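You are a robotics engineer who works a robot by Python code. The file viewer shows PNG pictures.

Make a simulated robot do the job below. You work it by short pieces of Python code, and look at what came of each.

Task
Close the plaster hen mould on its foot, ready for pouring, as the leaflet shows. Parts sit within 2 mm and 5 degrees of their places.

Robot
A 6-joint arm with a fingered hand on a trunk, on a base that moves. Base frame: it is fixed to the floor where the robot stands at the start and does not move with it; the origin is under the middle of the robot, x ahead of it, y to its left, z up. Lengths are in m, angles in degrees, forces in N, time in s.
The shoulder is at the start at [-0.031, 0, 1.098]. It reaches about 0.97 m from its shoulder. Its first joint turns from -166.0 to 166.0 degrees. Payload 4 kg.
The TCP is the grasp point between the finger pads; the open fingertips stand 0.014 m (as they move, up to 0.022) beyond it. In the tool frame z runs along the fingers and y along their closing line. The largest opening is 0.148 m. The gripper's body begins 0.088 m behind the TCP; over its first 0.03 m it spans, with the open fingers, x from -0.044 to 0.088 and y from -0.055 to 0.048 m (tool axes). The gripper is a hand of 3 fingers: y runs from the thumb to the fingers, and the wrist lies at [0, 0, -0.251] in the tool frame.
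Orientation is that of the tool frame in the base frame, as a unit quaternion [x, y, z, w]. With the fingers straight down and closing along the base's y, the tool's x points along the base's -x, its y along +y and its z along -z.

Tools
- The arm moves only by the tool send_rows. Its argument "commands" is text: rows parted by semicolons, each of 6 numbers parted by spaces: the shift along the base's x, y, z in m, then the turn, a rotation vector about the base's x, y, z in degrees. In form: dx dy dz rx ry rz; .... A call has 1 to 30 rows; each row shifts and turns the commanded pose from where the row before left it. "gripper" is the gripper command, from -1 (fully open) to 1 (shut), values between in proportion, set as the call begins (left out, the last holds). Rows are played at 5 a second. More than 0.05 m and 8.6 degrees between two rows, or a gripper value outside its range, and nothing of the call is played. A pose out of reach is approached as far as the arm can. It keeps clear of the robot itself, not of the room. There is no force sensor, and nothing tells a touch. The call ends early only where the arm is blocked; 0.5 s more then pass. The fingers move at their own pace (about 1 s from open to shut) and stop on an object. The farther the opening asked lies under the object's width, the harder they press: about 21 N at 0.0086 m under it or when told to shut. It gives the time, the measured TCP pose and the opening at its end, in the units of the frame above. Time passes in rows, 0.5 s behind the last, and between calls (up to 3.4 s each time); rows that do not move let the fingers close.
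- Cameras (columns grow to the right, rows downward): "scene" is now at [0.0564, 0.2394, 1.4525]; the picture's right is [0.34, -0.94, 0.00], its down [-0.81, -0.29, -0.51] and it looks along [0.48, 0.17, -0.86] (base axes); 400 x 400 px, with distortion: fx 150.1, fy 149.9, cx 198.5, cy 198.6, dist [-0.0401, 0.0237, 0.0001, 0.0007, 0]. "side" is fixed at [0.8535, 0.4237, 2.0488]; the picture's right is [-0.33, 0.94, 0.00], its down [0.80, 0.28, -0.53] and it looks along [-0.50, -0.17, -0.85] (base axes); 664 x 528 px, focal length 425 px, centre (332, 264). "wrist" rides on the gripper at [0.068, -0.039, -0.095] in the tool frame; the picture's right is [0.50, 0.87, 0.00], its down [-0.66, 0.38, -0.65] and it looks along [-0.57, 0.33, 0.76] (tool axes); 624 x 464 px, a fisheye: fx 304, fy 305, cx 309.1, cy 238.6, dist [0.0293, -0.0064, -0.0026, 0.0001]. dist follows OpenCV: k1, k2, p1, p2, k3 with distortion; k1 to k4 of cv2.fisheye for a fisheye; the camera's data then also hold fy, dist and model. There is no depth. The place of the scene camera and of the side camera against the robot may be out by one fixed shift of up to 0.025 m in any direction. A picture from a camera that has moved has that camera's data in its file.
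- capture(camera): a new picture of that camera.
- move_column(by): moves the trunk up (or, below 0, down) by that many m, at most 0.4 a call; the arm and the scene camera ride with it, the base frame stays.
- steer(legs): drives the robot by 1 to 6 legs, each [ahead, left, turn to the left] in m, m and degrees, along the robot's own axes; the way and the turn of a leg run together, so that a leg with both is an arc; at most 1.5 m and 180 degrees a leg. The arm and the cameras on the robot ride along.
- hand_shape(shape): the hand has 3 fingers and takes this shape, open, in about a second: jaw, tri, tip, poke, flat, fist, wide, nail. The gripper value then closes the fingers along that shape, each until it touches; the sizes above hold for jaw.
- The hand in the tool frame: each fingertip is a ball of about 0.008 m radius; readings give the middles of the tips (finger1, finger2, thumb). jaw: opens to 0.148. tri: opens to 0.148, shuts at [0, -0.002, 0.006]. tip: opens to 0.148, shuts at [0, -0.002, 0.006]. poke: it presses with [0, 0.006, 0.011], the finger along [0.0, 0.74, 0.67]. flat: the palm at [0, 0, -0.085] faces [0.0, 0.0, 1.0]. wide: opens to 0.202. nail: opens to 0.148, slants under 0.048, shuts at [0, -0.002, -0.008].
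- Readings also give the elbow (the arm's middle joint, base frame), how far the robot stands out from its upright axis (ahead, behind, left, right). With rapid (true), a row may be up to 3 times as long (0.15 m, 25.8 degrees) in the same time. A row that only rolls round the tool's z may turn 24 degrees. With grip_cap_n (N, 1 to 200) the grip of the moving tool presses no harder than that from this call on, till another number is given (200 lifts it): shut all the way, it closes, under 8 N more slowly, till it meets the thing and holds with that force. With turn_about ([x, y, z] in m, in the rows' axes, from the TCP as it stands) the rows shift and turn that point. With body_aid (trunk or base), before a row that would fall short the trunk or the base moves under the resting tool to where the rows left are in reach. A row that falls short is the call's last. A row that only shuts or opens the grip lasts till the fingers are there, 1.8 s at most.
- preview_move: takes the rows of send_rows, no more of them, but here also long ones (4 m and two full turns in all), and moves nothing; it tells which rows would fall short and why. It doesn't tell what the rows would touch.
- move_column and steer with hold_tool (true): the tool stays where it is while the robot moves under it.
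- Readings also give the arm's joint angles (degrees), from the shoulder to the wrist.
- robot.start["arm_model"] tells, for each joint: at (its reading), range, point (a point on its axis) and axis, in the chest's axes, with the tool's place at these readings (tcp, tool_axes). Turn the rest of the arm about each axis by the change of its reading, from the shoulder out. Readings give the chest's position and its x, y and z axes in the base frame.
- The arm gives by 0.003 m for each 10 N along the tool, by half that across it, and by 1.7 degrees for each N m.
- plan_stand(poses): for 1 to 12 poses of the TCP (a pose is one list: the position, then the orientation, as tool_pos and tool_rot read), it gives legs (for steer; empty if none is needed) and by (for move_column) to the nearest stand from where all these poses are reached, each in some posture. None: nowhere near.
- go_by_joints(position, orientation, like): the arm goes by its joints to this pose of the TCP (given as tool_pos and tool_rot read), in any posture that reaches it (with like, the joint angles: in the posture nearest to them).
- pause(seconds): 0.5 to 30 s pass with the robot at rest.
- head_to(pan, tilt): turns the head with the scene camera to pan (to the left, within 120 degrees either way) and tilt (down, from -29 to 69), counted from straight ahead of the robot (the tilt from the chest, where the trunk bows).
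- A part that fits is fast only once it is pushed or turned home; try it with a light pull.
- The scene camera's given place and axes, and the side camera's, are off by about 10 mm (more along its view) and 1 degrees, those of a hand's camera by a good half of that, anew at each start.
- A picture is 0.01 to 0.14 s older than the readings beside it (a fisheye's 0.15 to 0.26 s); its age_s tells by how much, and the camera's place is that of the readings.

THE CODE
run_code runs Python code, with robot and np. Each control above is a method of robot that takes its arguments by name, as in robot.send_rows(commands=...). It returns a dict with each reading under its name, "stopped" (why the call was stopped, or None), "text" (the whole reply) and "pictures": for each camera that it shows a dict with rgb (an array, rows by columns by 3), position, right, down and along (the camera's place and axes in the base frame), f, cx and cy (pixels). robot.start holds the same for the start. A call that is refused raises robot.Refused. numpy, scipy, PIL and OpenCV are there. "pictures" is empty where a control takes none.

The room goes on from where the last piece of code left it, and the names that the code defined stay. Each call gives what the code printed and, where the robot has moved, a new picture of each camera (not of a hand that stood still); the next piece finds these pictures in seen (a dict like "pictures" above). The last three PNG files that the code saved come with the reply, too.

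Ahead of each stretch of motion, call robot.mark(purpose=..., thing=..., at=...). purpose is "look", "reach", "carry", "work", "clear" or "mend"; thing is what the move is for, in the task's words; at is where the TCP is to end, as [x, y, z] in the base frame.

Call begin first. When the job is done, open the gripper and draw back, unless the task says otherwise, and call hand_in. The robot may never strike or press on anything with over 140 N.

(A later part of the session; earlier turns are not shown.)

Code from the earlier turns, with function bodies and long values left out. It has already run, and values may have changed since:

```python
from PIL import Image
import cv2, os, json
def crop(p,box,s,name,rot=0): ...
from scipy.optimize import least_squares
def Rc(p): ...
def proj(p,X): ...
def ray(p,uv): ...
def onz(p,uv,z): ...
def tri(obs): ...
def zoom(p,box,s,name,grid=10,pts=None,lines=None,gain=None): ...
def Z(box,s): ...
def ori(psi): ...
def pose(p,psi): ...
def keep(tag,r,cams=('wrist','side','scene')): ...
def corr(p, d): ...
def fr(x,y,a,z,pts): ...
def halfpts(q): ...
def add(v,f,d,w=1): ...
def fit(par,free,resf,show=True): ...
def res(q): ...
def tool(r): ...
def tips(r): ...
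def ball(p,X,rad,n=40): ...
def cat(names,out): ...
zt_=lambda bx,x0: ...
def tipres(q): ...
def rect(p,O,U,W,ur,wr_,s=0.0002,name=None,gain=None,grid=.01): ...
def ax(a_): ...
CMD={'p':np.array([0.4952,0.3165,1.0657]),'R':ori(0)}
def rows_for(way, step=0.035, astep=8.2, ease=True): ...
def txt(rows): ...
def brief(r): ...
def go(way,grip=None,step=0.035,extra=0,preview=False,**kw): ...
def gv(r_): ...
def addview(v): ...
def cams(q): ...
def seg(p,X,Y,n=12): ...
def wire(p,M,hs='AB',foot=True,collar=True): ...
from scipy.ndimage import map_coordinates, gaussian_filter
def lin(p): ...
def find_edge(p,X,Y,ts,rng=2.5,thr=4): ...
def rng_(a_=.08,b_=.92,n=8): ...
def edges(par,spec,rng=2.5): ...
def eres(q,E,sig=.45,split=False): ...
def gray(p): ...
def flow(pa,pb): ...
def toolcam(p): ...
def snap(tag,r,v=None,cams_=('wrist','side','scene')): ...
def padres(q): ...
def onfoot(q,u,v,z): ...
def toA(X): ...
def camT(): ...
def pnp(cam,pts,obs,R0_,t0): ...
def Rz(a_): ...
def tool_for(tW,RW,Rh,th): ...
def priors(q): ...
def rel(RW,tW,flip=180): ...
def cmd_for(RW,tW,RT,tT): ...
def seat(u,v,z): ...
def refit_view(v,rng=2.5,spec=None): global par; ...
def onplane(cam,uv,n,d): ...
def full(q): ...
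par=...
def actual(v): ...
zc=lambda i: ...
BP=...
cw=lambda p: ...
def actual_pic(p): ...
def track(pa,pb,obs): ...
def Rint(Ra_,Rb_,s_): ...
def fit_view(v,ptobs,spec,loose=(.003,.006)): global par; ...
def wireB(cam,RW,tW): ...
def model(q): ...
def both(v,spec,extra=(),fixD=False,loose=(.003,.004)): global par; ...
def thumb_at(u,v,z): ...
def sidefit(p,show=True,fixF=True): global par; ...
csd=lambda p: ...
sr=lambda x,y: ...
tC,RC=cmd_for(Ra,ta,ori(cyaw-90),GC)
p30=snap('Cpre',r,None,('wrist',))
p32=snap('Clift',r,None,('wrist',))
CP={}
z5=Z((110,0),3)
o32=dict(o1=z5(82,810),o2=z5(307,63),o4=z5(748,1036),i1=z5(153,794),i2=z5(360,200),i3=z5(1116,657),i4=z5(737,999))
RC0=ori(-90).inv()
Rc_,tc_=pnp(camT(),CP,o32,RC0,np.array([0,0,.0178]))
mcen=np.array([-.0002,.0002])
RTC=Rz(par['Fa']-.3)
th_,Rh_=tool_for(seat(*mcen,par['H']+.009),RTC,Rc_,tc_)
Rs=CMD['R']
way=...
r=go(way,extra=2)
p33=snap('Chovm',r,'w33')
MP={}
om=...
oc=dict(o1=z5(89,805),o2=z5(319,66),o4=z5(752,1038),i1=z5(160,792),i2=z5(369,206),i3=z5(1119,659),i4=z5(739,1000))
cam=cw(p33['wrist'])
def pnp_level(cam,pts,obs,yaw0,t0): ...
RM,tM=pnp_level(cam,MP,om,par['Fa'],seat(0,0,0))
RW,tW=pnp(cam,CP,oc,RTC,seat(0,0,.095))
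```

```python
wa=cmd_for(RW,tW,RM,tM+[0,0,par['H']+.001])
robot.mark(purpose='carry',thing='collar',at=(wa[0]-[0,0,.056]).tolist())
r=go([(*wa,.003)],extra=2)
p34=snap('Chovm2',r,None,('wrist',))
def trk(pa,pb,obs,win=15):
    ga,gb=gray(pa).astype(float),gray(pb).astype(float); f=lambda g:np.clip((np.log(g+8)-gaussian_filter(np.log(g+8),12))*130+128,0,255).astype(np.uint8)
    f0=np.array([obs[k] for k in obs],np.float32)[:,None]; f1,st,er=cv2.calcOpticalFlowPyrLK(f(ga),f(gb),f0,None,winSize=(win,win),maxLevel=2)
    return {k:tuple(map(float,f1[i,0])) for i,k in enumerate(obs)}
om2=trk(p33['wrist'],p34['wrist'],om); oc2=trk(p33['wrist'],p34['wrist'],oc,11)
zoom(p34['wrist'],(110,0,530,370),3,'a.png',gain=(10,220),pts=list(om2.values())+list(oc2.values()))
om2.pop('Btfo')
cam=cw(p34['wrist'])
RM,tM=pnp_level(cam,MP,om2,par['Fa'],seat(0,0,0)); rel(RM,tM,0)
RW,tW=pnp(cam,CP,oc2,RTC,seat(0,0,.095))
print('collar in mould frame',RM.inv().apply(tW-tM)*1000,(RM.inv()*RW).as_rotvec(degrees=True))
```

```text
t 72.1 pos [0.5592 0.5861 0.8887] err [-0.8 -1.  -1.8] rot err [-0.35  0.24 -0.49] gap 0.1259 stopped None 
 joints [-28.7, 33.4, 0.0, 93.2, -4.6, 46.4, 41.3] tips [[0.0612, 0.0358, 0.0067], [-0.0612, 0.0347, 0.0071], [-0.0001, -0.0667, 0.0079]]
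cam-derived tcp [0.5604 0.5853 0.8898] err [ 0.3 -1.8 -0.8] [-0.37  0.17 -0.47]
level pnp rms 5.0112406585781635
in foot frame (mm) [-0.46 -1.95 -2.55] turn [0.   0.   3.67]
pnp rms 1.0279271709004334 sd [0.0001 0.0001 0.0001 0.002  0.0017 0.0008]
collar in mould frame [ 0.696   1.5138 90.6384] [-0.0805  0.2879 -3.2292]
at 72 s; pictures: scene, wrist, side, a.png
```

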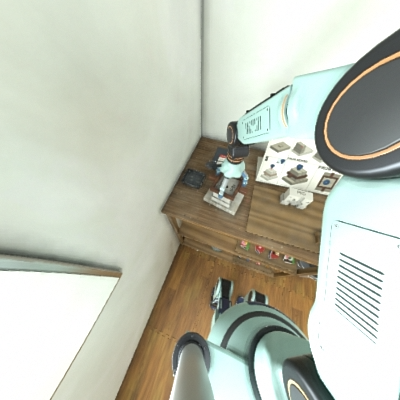

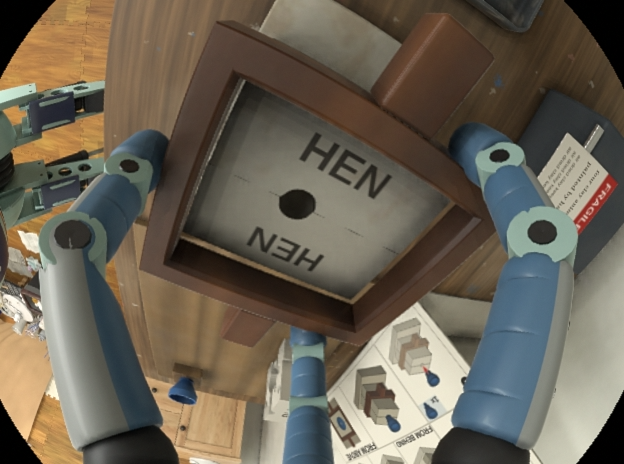

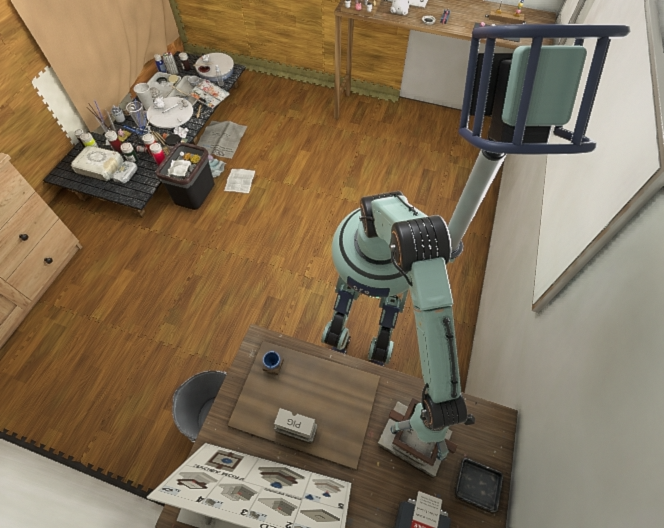

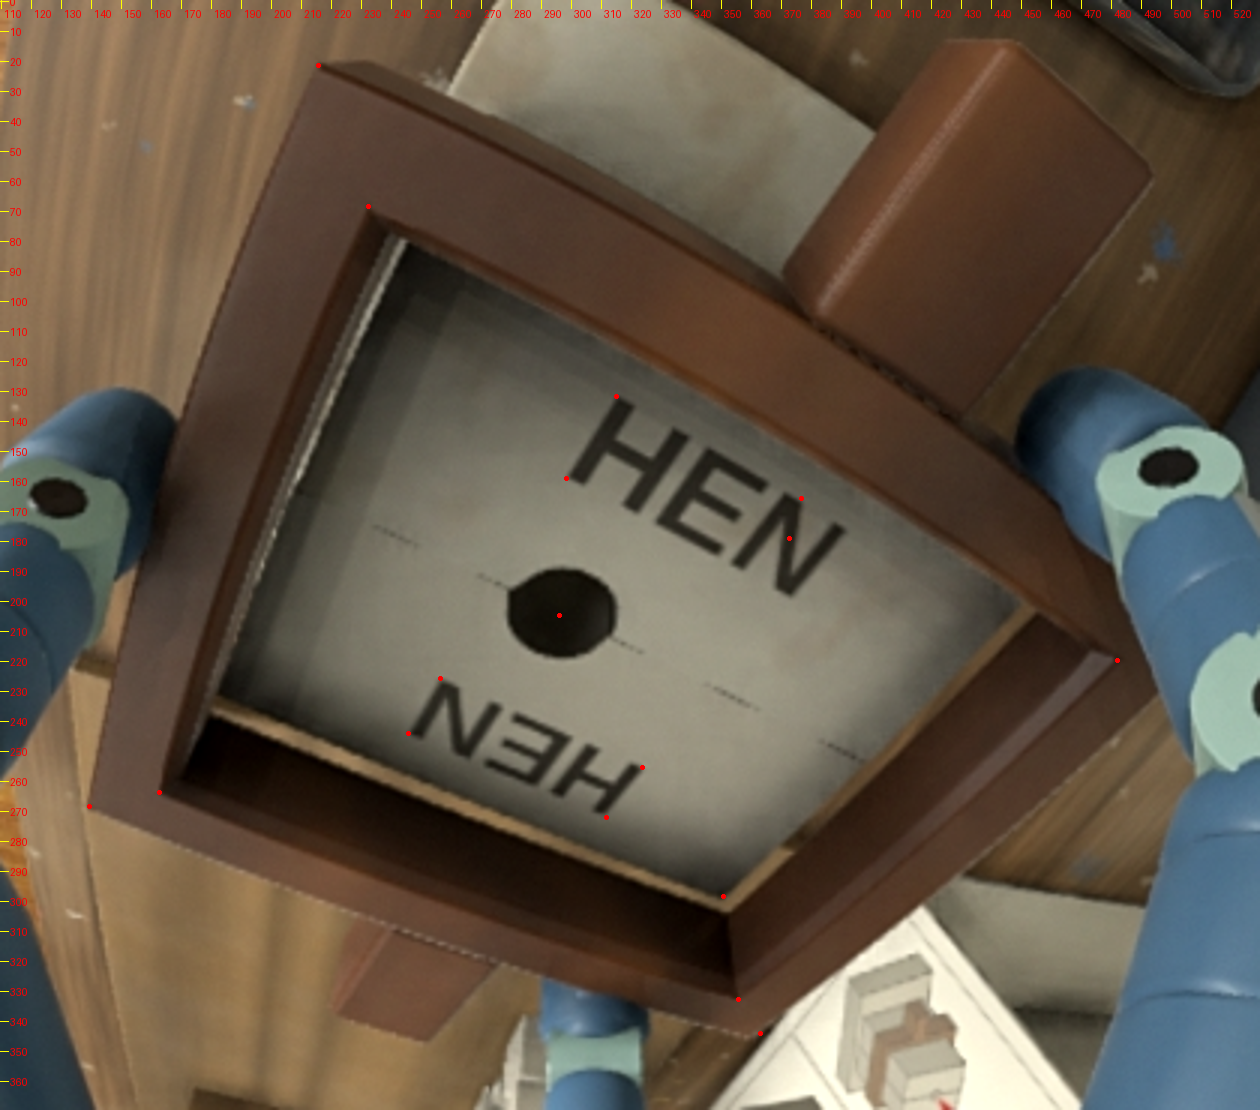

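```python
om2=dict(Ah1=z5(565,479),Ah2=z5(616,395),An1=z5(796,598),An2=z5(846,526),Bh1=z5(645,768),Bh2=z5(608,817),Bn1=z5(441,679),Bn2=z5(408,733),hole=z5(562,613),Btfo=z5(724,897))
oc2=dict(oc); 
RM,tM=pnp_level(cam,MP,om2,par['Fa'],seat(0,0,0)); rel(RM,tM,0)
RW,tW=pnp(cam,CP,oc2,RTC,seat(0,0,.095))
print('collar in mould frame',RM.inv().apply(tW-tM)*1000,(RM.inv()*RW).as_rotvec(degrees=True))
```

```text
level pnp rms 0.6445563537407585
in foot frame (mm) [-0.21 -0.93  1.24] turn [0.  0.  0.7]
pnp rms 0.5792119082098311 sd [0.0001 0.0001 0.0001 0.002  0.0017 0.0008]
collar in mould frame [ 0.2836  0.3468 86.7611] [-0.2876  0.0094 -0.3394]
at 72 s; pictures: none, as the robot has not moved
```

```python
wa=cmd_for(RW,tW,RM,tM+[0,0,par['H']-.003]); wb=cmd_for(RW,tW,RM,tM+[0,0,par['H']-.018])
CB=(RW,tW,RM,tM,dict(CMD))
r=go([(*wa,.002),(*wb,.003)],extra=1)
p35=snap('Cin',r,None,('wrist',))
oc3=trk(p34['wrist'],p35['wrist'],oc2,11); print({k:np.round(np.array(oc3[k])-oc2[k],1) for k in oc2})
zoom(p35['wrist'],(110,0,530,370),3,'a.png',gain=(10,220),pts=list(oc2.values()))
```

```text
t 73.9 pos [0.5604 0.5869 0.8725] err [0.7 0.2 0.2] rot err [-0.17 -0.07 -0.5 ] gap 0.1259 stopped None 
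 joints [-28.4, 34.8, 0.0, 94.1, -4.2, 43.6, 40.5] tips [[0.0612, 0.0358, 0.0067], [-0.0612, 0.0347, 0.0071], [-0.0001, -0.0667, 0.0079]]
cam-derived tcp [0.5609 0.5861 0.8726] err [ 1.2 -0.6  0.3] [-0.05 -0.13 -0.41]
{'o1': array([-1.1,  1.5]), 'o2': array([ 0.2, -0. ]), 'o4': array([ 17.9, -11.2]), 'i1': array([-1. ,  1.9]), 'i2': array([0.2, 0.2]), 'i3': array([-21.1, -33.2]), 'i4': array([2. , 0.8])}
at 74 s; pictures: scene, wrist, side, a.png
```

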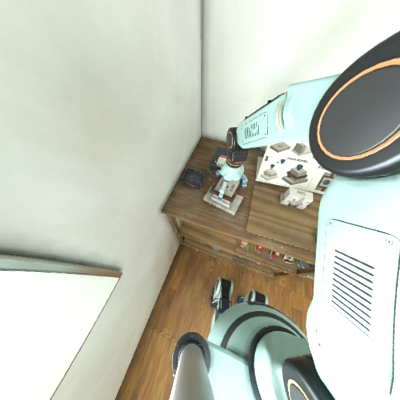

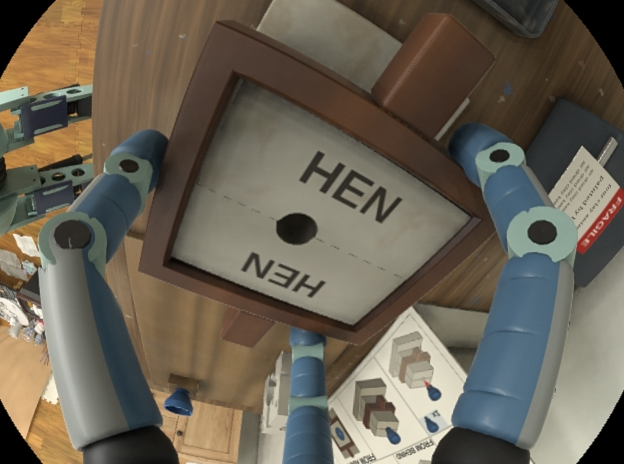

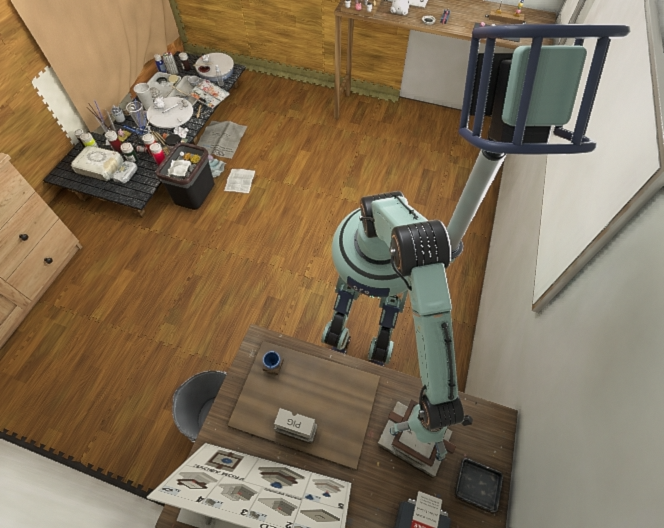

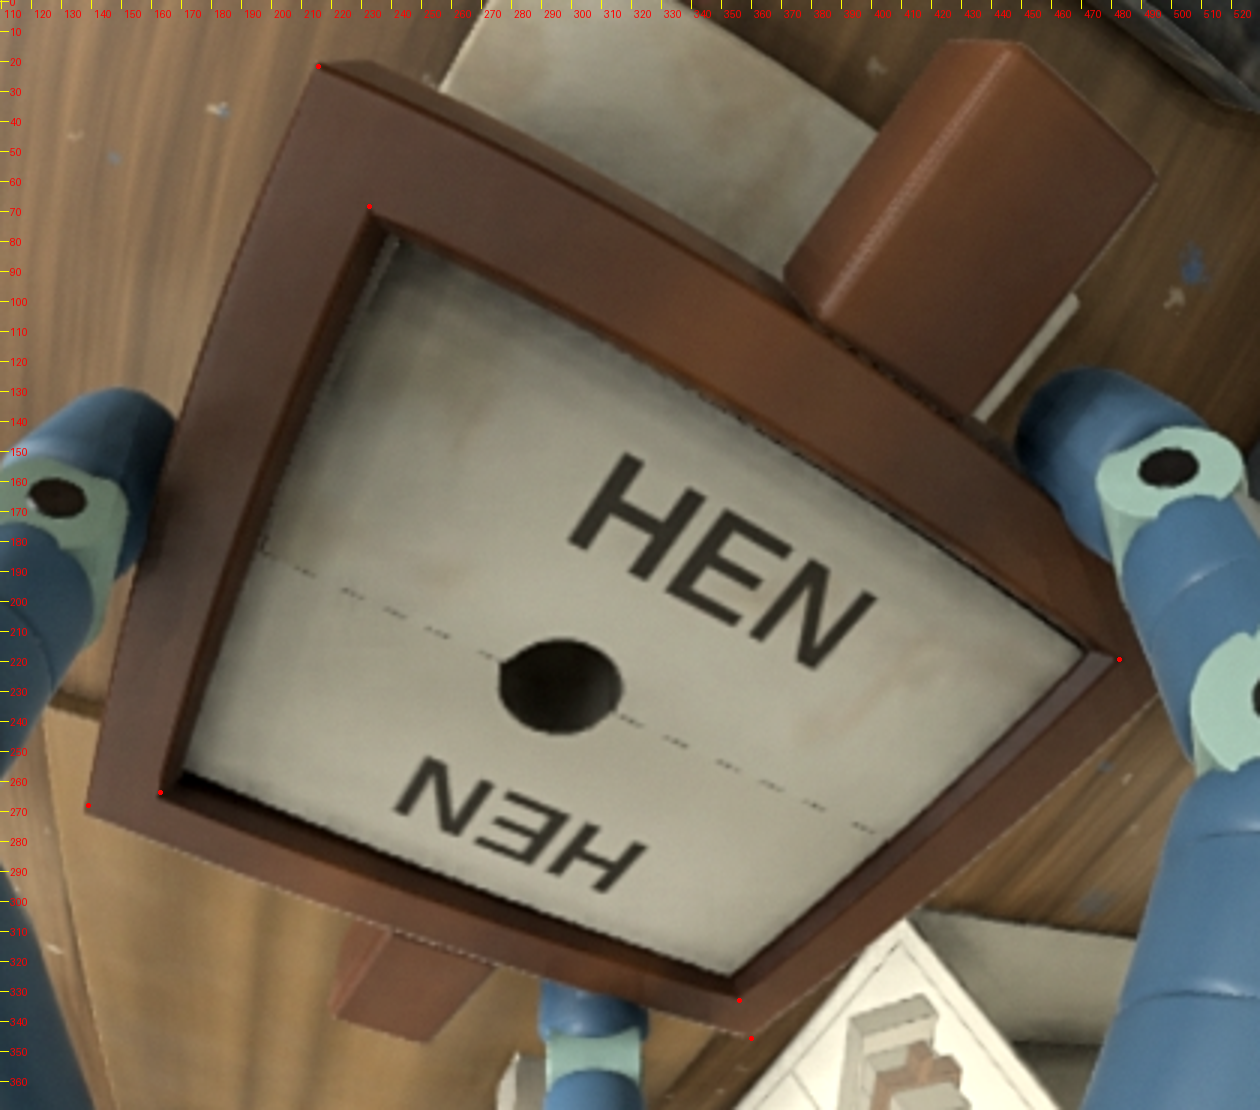

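```python
Pq=CMD['p'].copy()
r=go([(Pq-[0,0,.032],CMD['R'],.004),(Pq-[0,0,.0375],CMD['R'],.0028)],extra=2)
p36=snap('Cseat',r,None)
zoom(p36['wrist'],(110,0,590,440),2.6,'a.png',gain=(10,220),pts=list(oc2.values()))
zoom(p36['scene'],(190,150,265,225),12,'b.png',grid=0)
```

```text
t 76.4 pos [0.5598 0.5868 0.835 ] err [0.1 0.1 0.2] rot err [-0.18 -0.23 -0.27] gap 0.1259 stopped None 
 joints [-28.1, 38.6, 0.0, 94.4, -4.7, 39.5, 40.7] tips [[0.0612, 0.0358, 0.0067], [-0.0614, 0.0337, 0.0068], [-0.0001, -0.0667, 0.0079]]
cam-derived tcp [0.5608 0.5855 0.8341] err [ 1.1 -1.2 -0.7] [-0.07 -0.11 -0.3 ]
at 76 s; pictures: scene, wrist, side, a.png, b.png
```

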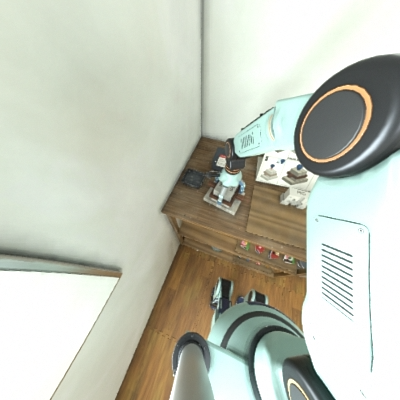

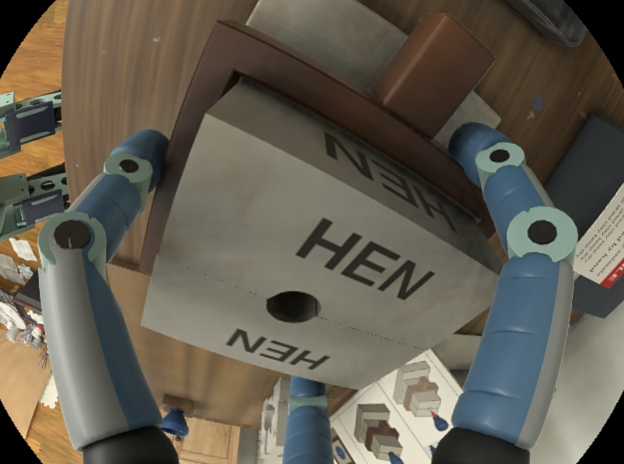

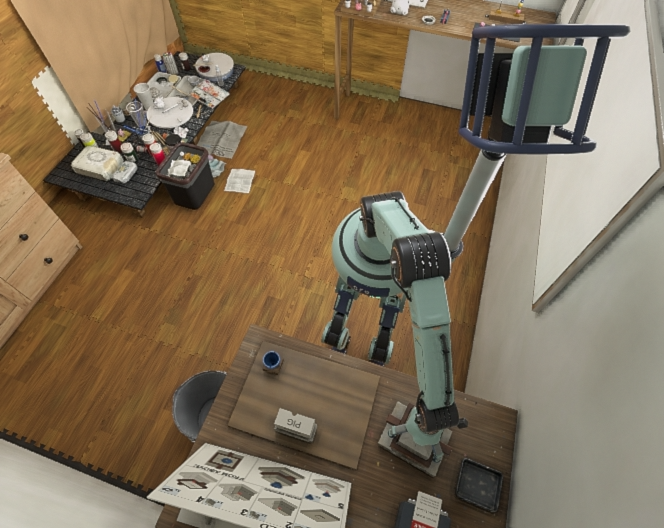

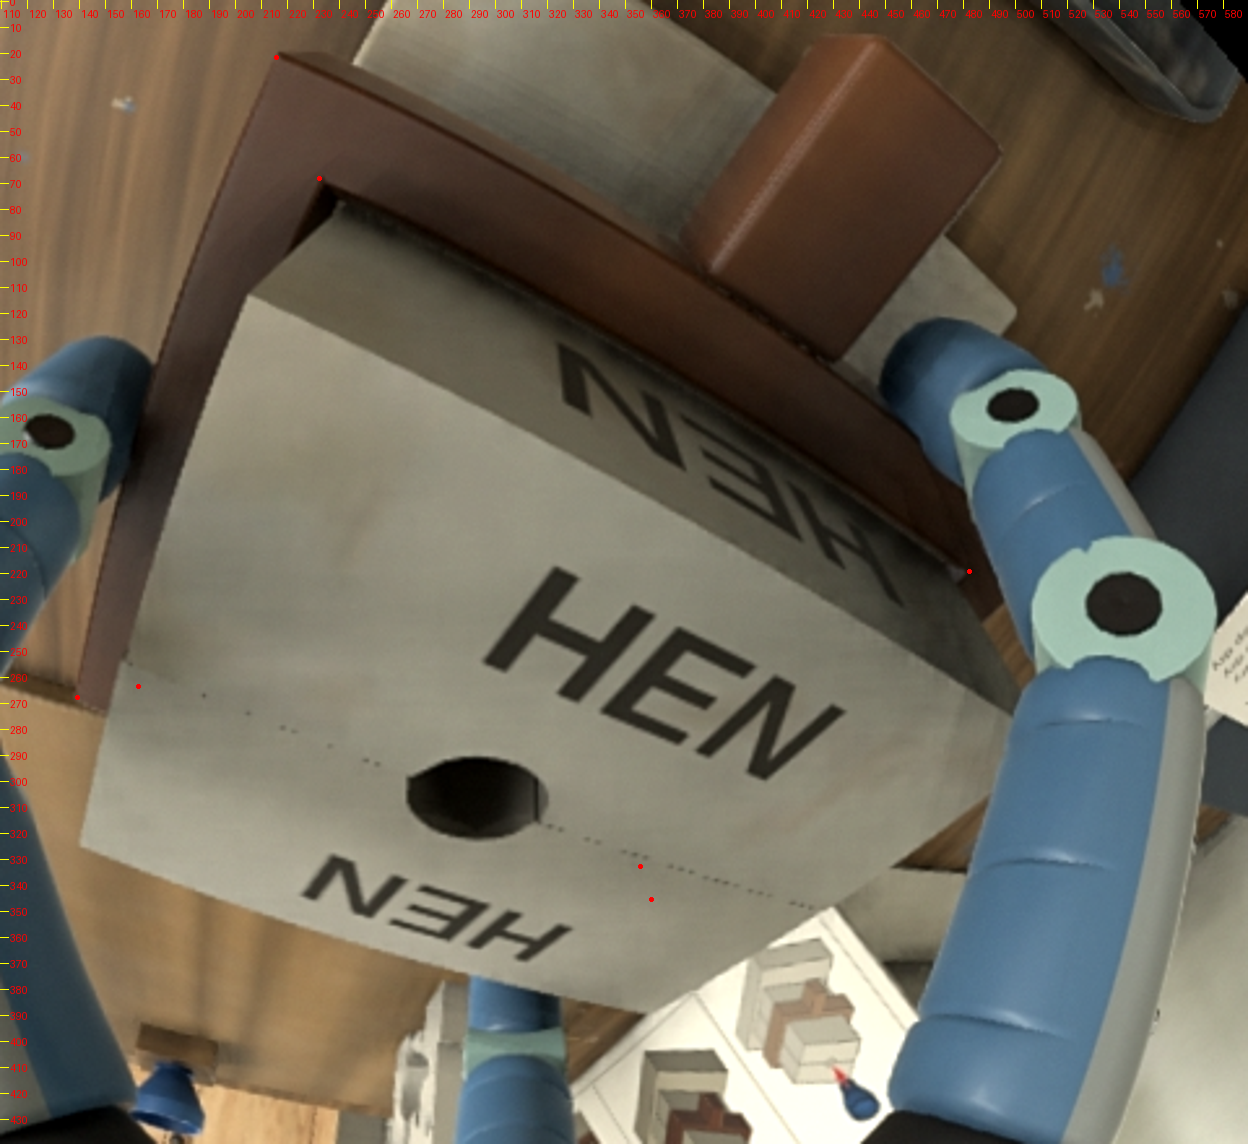

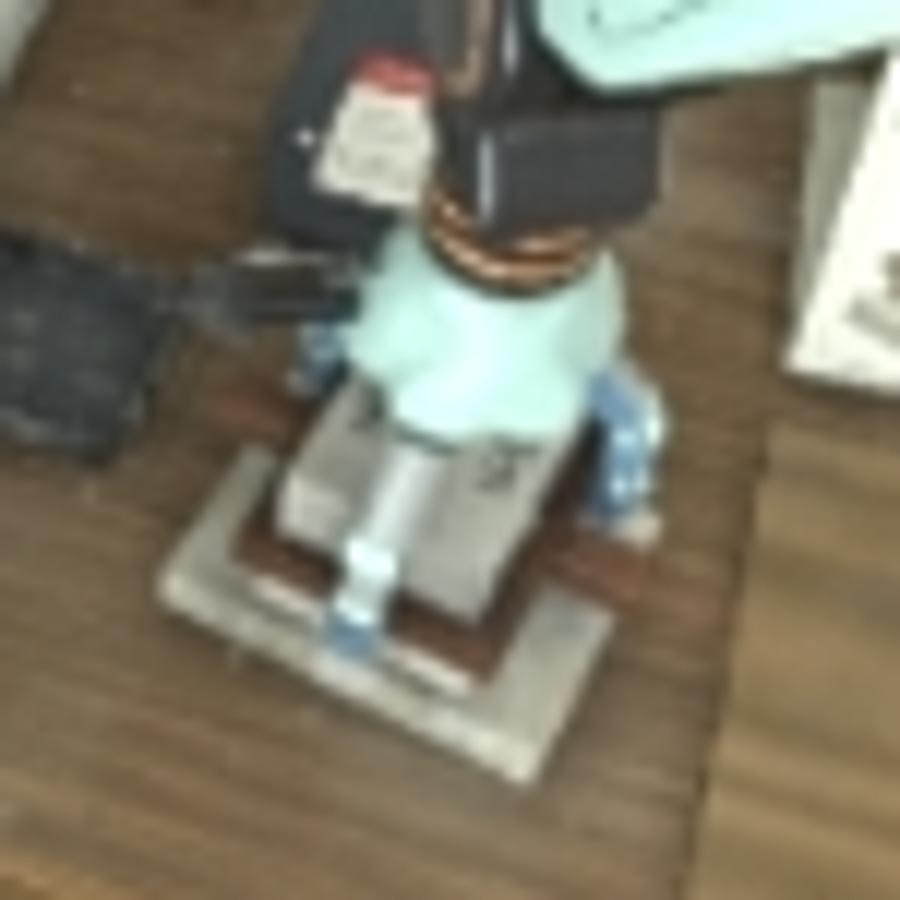

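```python
z6=Z((110,0),2.6)
MP['Atfo']=np.array([-.0503,.0424,par['H']]); MP['Btno']=np.array([-.0503,-.0424,par['H']])
om3=dict(Ah1=z6(481,663),Ah2=z6(556,565),An1=z6(767,782),An2=z6(846,712),Bh1=z6(572,927),Bh2=z6(528,963),Bn1=z6(331,854),Bn2=z6(300,895),hole=z6(478,799),Atfo=z6(247,295),Btno=z6(80,845))
robot.mark(purpose='work',thing='collar',at=(CMD['p']-[0,0,.003]).tolist())
r=go([(CMD['p']-[0,0,.003],CMD['R'],.0015)],extra=2)
p37=snap('Cpress',r,None)
om4=trk(p36['wrist'],p37['wrist'],om3,13); print({k:np.round(np.array(om4[k])-om3[k],1) for k in om3})
oc4=dict(o2=z6(276,57),i2=z6(319,179),hA=z6(879,36),hB=z6(1002,152),hC=z6(712,272),hD=z6(835,361))
oc5=trk(p36['wrist'],p37['wrist'],oc4,13); print({k:np.round(np.array(oc5[k])-oc4[k],1) for k in oc4})
for p,o,oc_ in((p36,om3,oc4),(p37,om4,oc5)):
    cam=cw(p['wrist']); RM,tM=pnp(cam,MP,o,RTC,seat(0,0,0)); rel(RM,tM,0)
    ta,Ra=actual_pic(p['wrist']); print('tcp over the mould base',RM.inv().apply(ta-tM)*1000)
    for k in('o2','i2'):
        d=RM.inv().apply(ray(cam,oc_[k])[0]); o_=RM.inv().apply(cam['position']-tM)
        s_=(CP[k][:2]-o_[:2])@d[:2]/(d[:2]@d[:2]); print(k,(o_+s_*d)*1000)
zoom(p37['wrist'],(110,0,590,440),2.6,'a.png',gain=(10,220),pts=list(om4.values())+list(oc5.values()))
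```

```text
t 77.3 pos [0.5594 0.5857 0.8343] err [-0.3 -1.   2.5] rot err [-0.43 -0.29 -0.34] gap 0.1259 stopped None 
 joints [-28.2, 38.7, 0.0, 94.3, -5.1, 39.4, 41.0] tips [[0.0612, 0.0358, 0.0067], [-0.0611, 0.0336, 0.0053], [-0.0001, -0.0667, 0.0079]]
cam-derived tcp [0.5592 0.5859 0.8335] err [-0.5 -0.8  1.7] [-0.31 -0.29 -0.37]
{'Ah1': array([-0. ,  3.3]), 'Ah2': array([0.1, 3.4]), 'An1': array([0.5, 2.8]), 'An2': array([0.8, 2.9]), 'Bh1': array([-0.2,  2.2]), 'Bh2': array([-0.1,  1.9]), 'Bn1': array([-0.4,  2.6]), 'Bn2': array([-0.3,  2.2]), 'hole': array([-0.3,  2.1]), 'Atfo': array([-1.7,  2.5]), 'Btno': array([-0.4,  2.2])}
{'o2': array([ 0.1, -0.2]), 'i2': array([-0.2, -0.3]), 'hA': array([-0.3, -0.1]), 'hB': array([-0.2, -0.3]), 'hC': array([-0.2, -0.4]), 'hD': array([-0.2, -0. ])}
pnp rms 0.5979260165245054 sd [0.0002 0.0002 0.0001 0.0015 0.0018 0.0009]
in foot frame (mm) [ 1.72 -0.48  1.01] turn [-0.06 -0.62  0.36]
tcp over the mould base [-4.2215 -0.6822 49.1323]
o2 [-63.6768  55.5472  56.299 ]
i2 [-53.7424  45.3931  55.9202]
pnp rms 0.644377230703013 sd [0.0002 0.0002 0.0001 0.0015 0.0018 0.0009]
in foot frame (mm) [ 0.21 -0.48  1.31] turn [-0.09 -0.74  0.28]
tcp over the mould base [-4.2303 -0.6476 48.2298]
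o2 [-63.7236  55.6522  55.0879]
i2 [-53.8863  45.4778  54.6918]
at 77 s; pictures: scene, wrist, side, a.png
```

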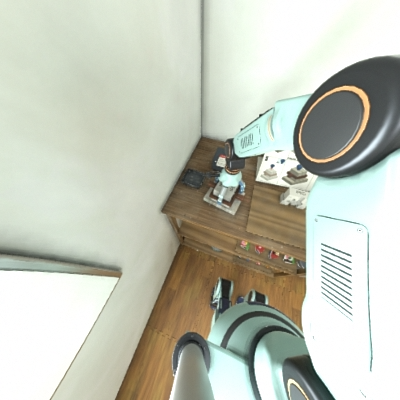

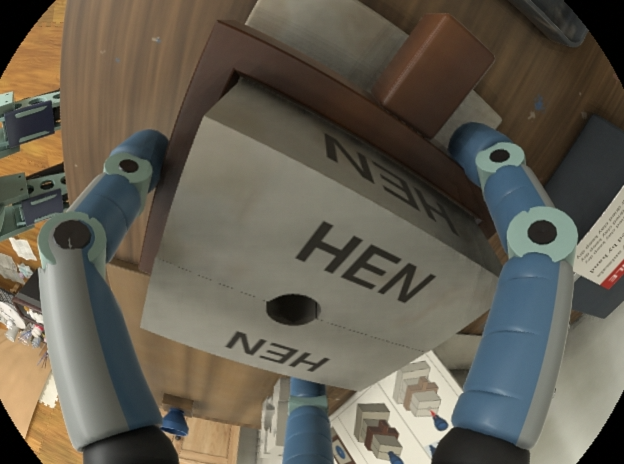

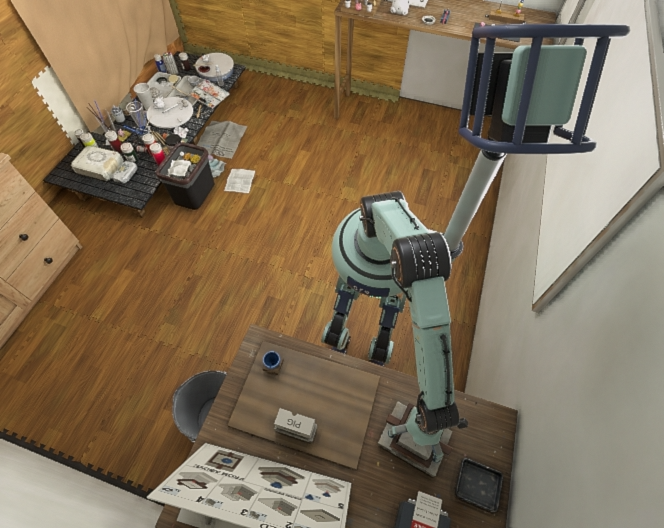

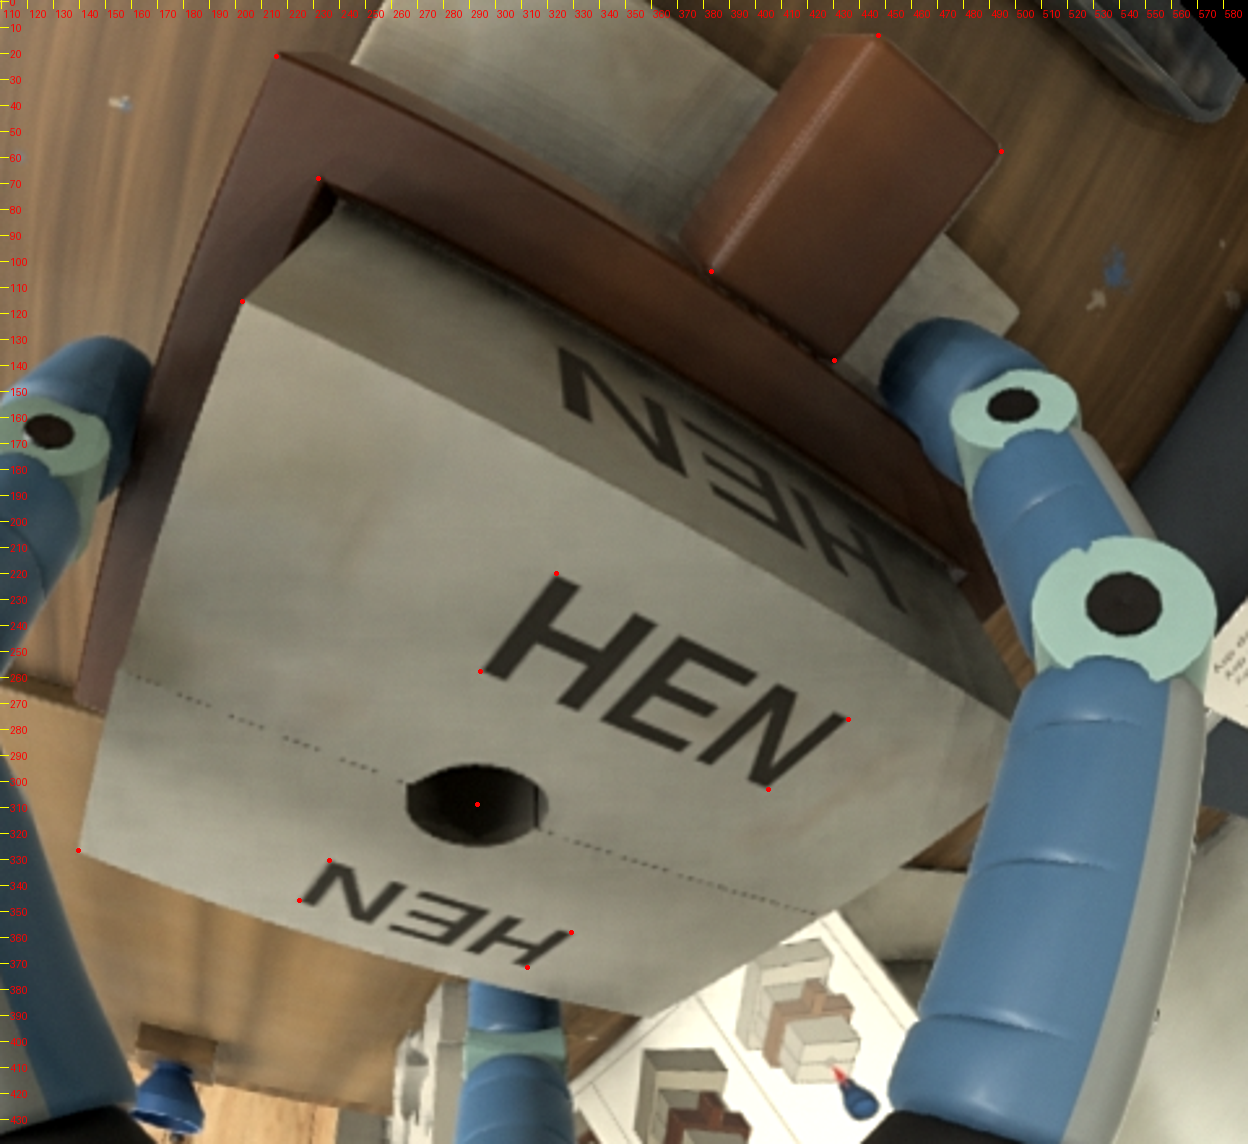

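```python
C=cams(par)
U0=np.array([par['Ux'],par['Uy'],par['zm']])
names=[]
for i,cam in enumerate([C['w29'],cw(p32['wrist']),cw(p30['wrist']),C['w17']]):
    d=U0-cam['position']; d[2]=0; d/=np.linalg.norm(d); s_=np.array([d[1],-d[0],0])
    print(cam['position'],np.degrees(np.arctan2(cam['position'][2]-.81,np.linalg.norm((U0-cam['position'])[:2]))))
    rect(cam,U0,s_,(0,0,1),(-.038,.038),(-.02,.085),s=.00016,name=f't{i}.png',gain=(0,200)); names.append(f't{i}.png')
cat(names,'a.png')
rect(C['w12'],(par['Ux'],par['Uy'],par['Uz']),(1,0,0),(0,1,0),(-.04,.04),(-.04,.04),s=.00013,name='t1.png')
rect(C['w29'],(par['Ux'],par['Uy'],par['Uz']),(1,0,0),(0,1,0),(-.04,.04),(-.04,.04),s=.00013,name='t2.png')
rect(C['w1'],(par['Ux'],par['Uy'],par['Uz']),(1,0,0),(0,1,0),(-.04,.04),(-.04,.04),s=.00013,name='t3.png')
cat(['t1.png','t2.png','t3.png'],'b.png')
zoom(C['w1'],(225,230,310,320),11,'c.png',grid=0); Image.open('c.png').rotate(180).save('c.png')
```

```text
[0.4819 0.3219 0.9337] 32.15038198335937
[0.4881 0.3225 0.9069] 26.194204287699307
[0.4885 0.3219 0.8776] 19.000011275846575
[0.678  0.1478 0.9527] 37.87309188028457
at 77 s; pictures: a.png, b.png, c.png
```

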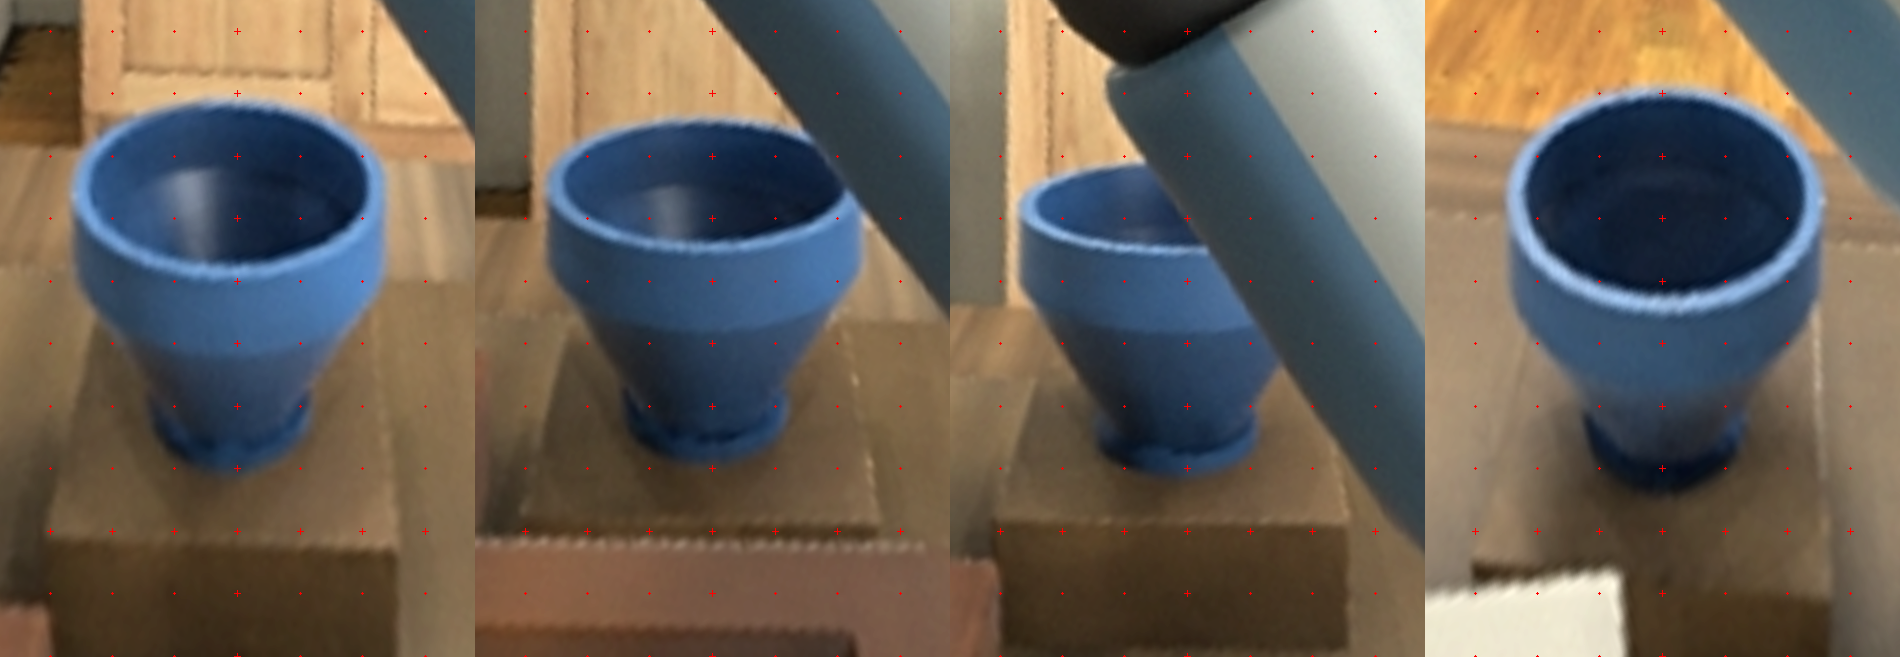

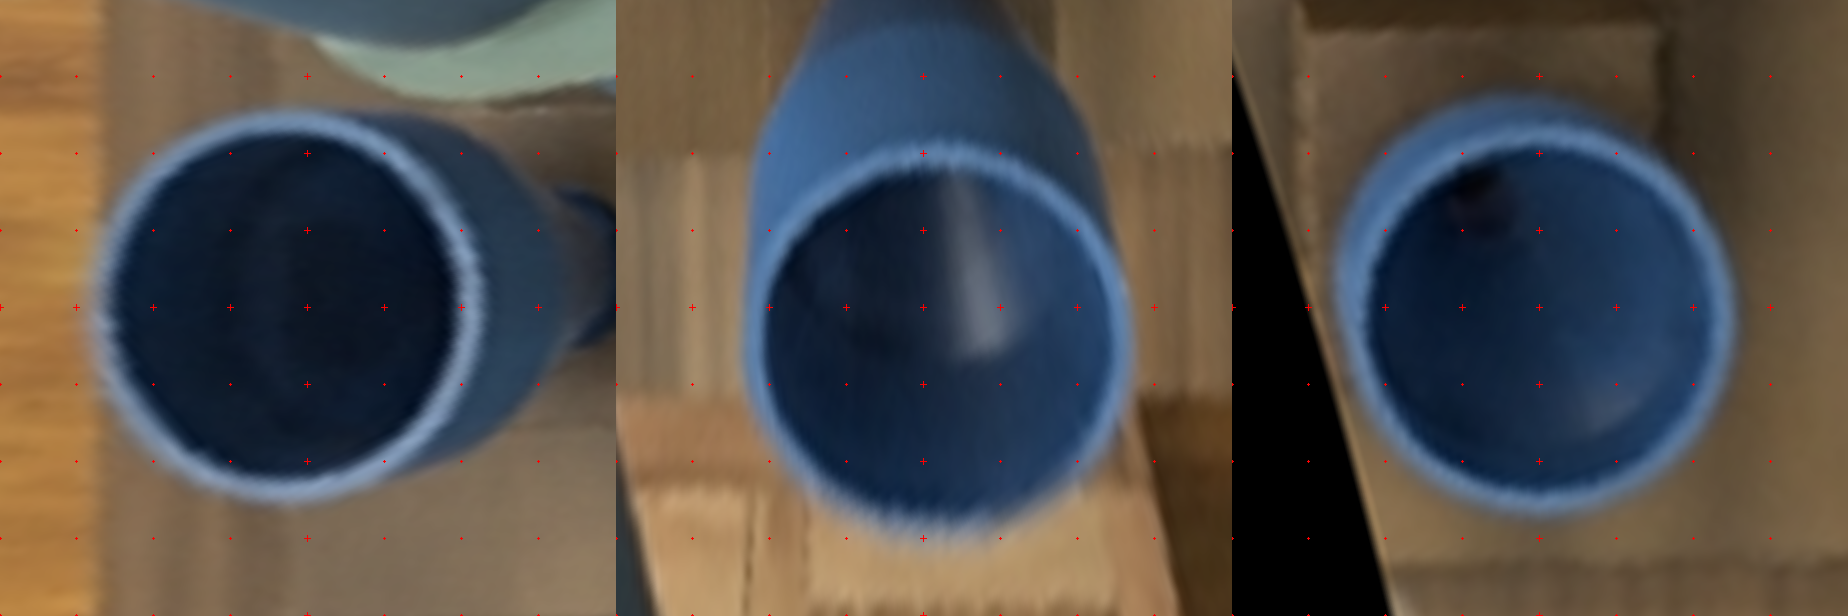

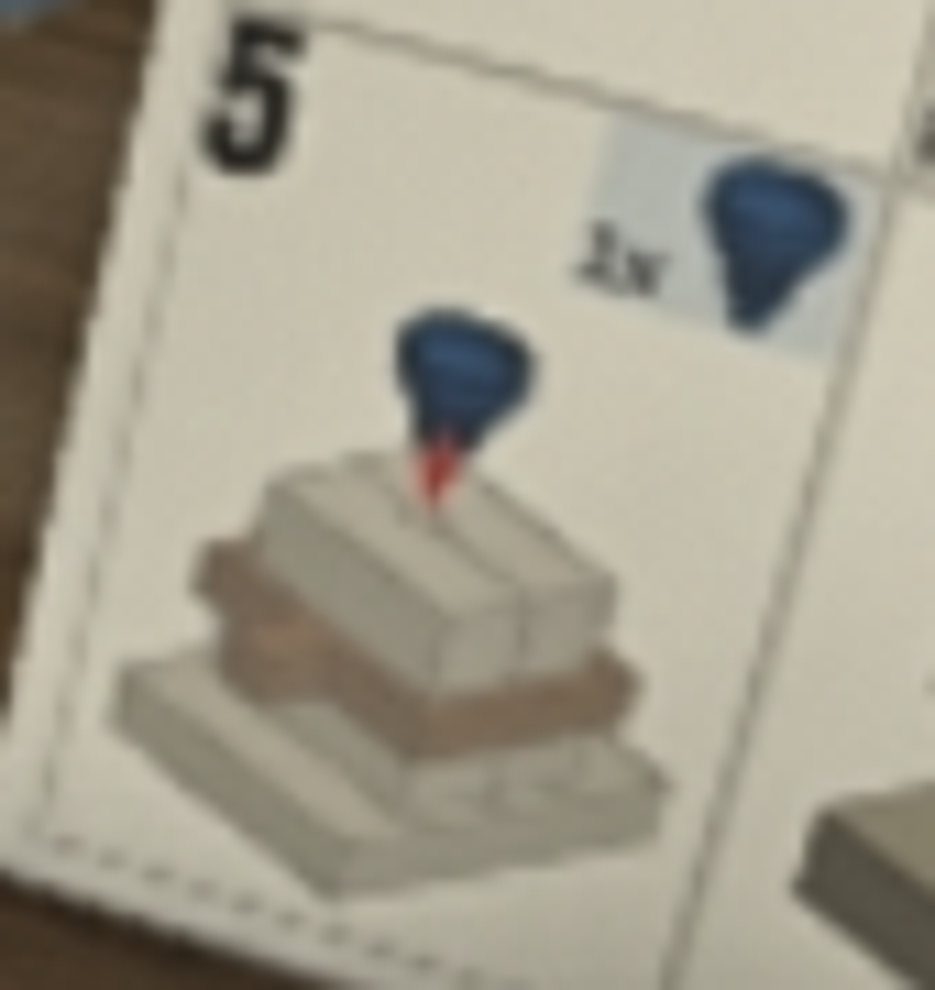

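```python
robot.mark(purpose='clear',thing='collar',at=(CMD['p']+[0,0,.07]).tolist())
r=go([],grip=-1,extra=1)
p38=snap('Crel',r,None,('wrist',))
tp=np.array(r['fingertips']); assert np.all(np.hypot(tp[:,0],tp[:,1])>.078)
r=go([(CMD['p']+[0,0,.068],CMD['R'],.017)])
p39=snap('Cup',r,None,('wrist',))
psiU=par['Fa']-90
GU=np.array([.4958,.1245,.8195])
robot.mark(purpose='reach',thing='funnel',at=GU.tolist())
r=go([([0.548,0.47,0.908],psiU,.035),([0.505,0.18,0.885],psiU,.04),(GU+[0,0,.04],psiU,.022)],grip=gv(.05),extra=2)
p40=snap('Uhov',r,None)
Image.fromarray(np.hstack([p['wrist']['rgb'][0:400,80:560] for p in(p38,p39)])).resize((1920,800),Image.BICUBIC).save('a.png')
cam=cw(p40['wrist'])
rect(cam,(GU[0],GU[1],.820),(1,0,0),(0,1,0),(-.045,.045),(-.045,.06),s=.00011,name='b.png')
zoom(p40['scene'],(195,165,255,225),14,'t1.png',grid=0,gain=(30,255)); zoom(p40['side'],(370,390,470,485),8.8,'t2.png',grid=0,gain=(10,200)); cat(['t1.png','t2.png'],'c.png')
```

```text
t 78.5 pos [0.5596 0.5869 0.8328] err [-0.1  0.2  1. ] rot err [-0.17 -0.07 -0.34] gap 0.1476 stopped None 
 joints [-28.0, 38.9, 0.0, 94.3, -4.5, 39.3, 40.4] tips [[0.0707, 0.0407, 0.0061], [-0.0708, 0.0407, 0.006], [-0.0002, -0.0831, 0.006]]
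cam-derived tcp [0.5597 0.5859 0.8309] err [ 0.1 -0.8 -0.8] [-0.05 -0.03 -0.4 ]
t 79.8 pos [0.5603 0.5871 0.8989] err [ 0.6  0.4 -0.9] rot err [-0.18 -0.23 -0.34] gap 0.1476 stopped None 
 joints [-28.6, 32.1, 0.0, 93.7, -4.0, 46.7, 40.3] tips [[0.0707, 0.0407, 0.0061], [-0.0708, 0.0407, 0.006], [-0.0002, -0.0831, 0.006]]
cam-derived tcp [0.5608 0.5873 0.8992] err [ 1.1  0.6 -0.5] [-0.08 -0.17 -0.36]
t 83.3 pos [0.4953 0.1223 0.8582] err [-0.5 -2.2 -1.3] rot err [ 0.    0.   -0.19] gap 0.0836 stopped None 
 joints [26.4, 27.4, 0.0, 112.5, 7.3, 32.4, -21.9] tips [[0.0421, 0.0251, 0.0061], [-0.0425, 0.025, 0.0067], [-0.001, -0.0503, 0.0055]]
cam-derived tcp [0.495  0.1229 0.8591] err [-0.8 -1.6 -0.4] [ 0.12 -0.03 -0.16]
at 83 s; pictures: scene, wrist, side, a.png, b.png, c.png
```

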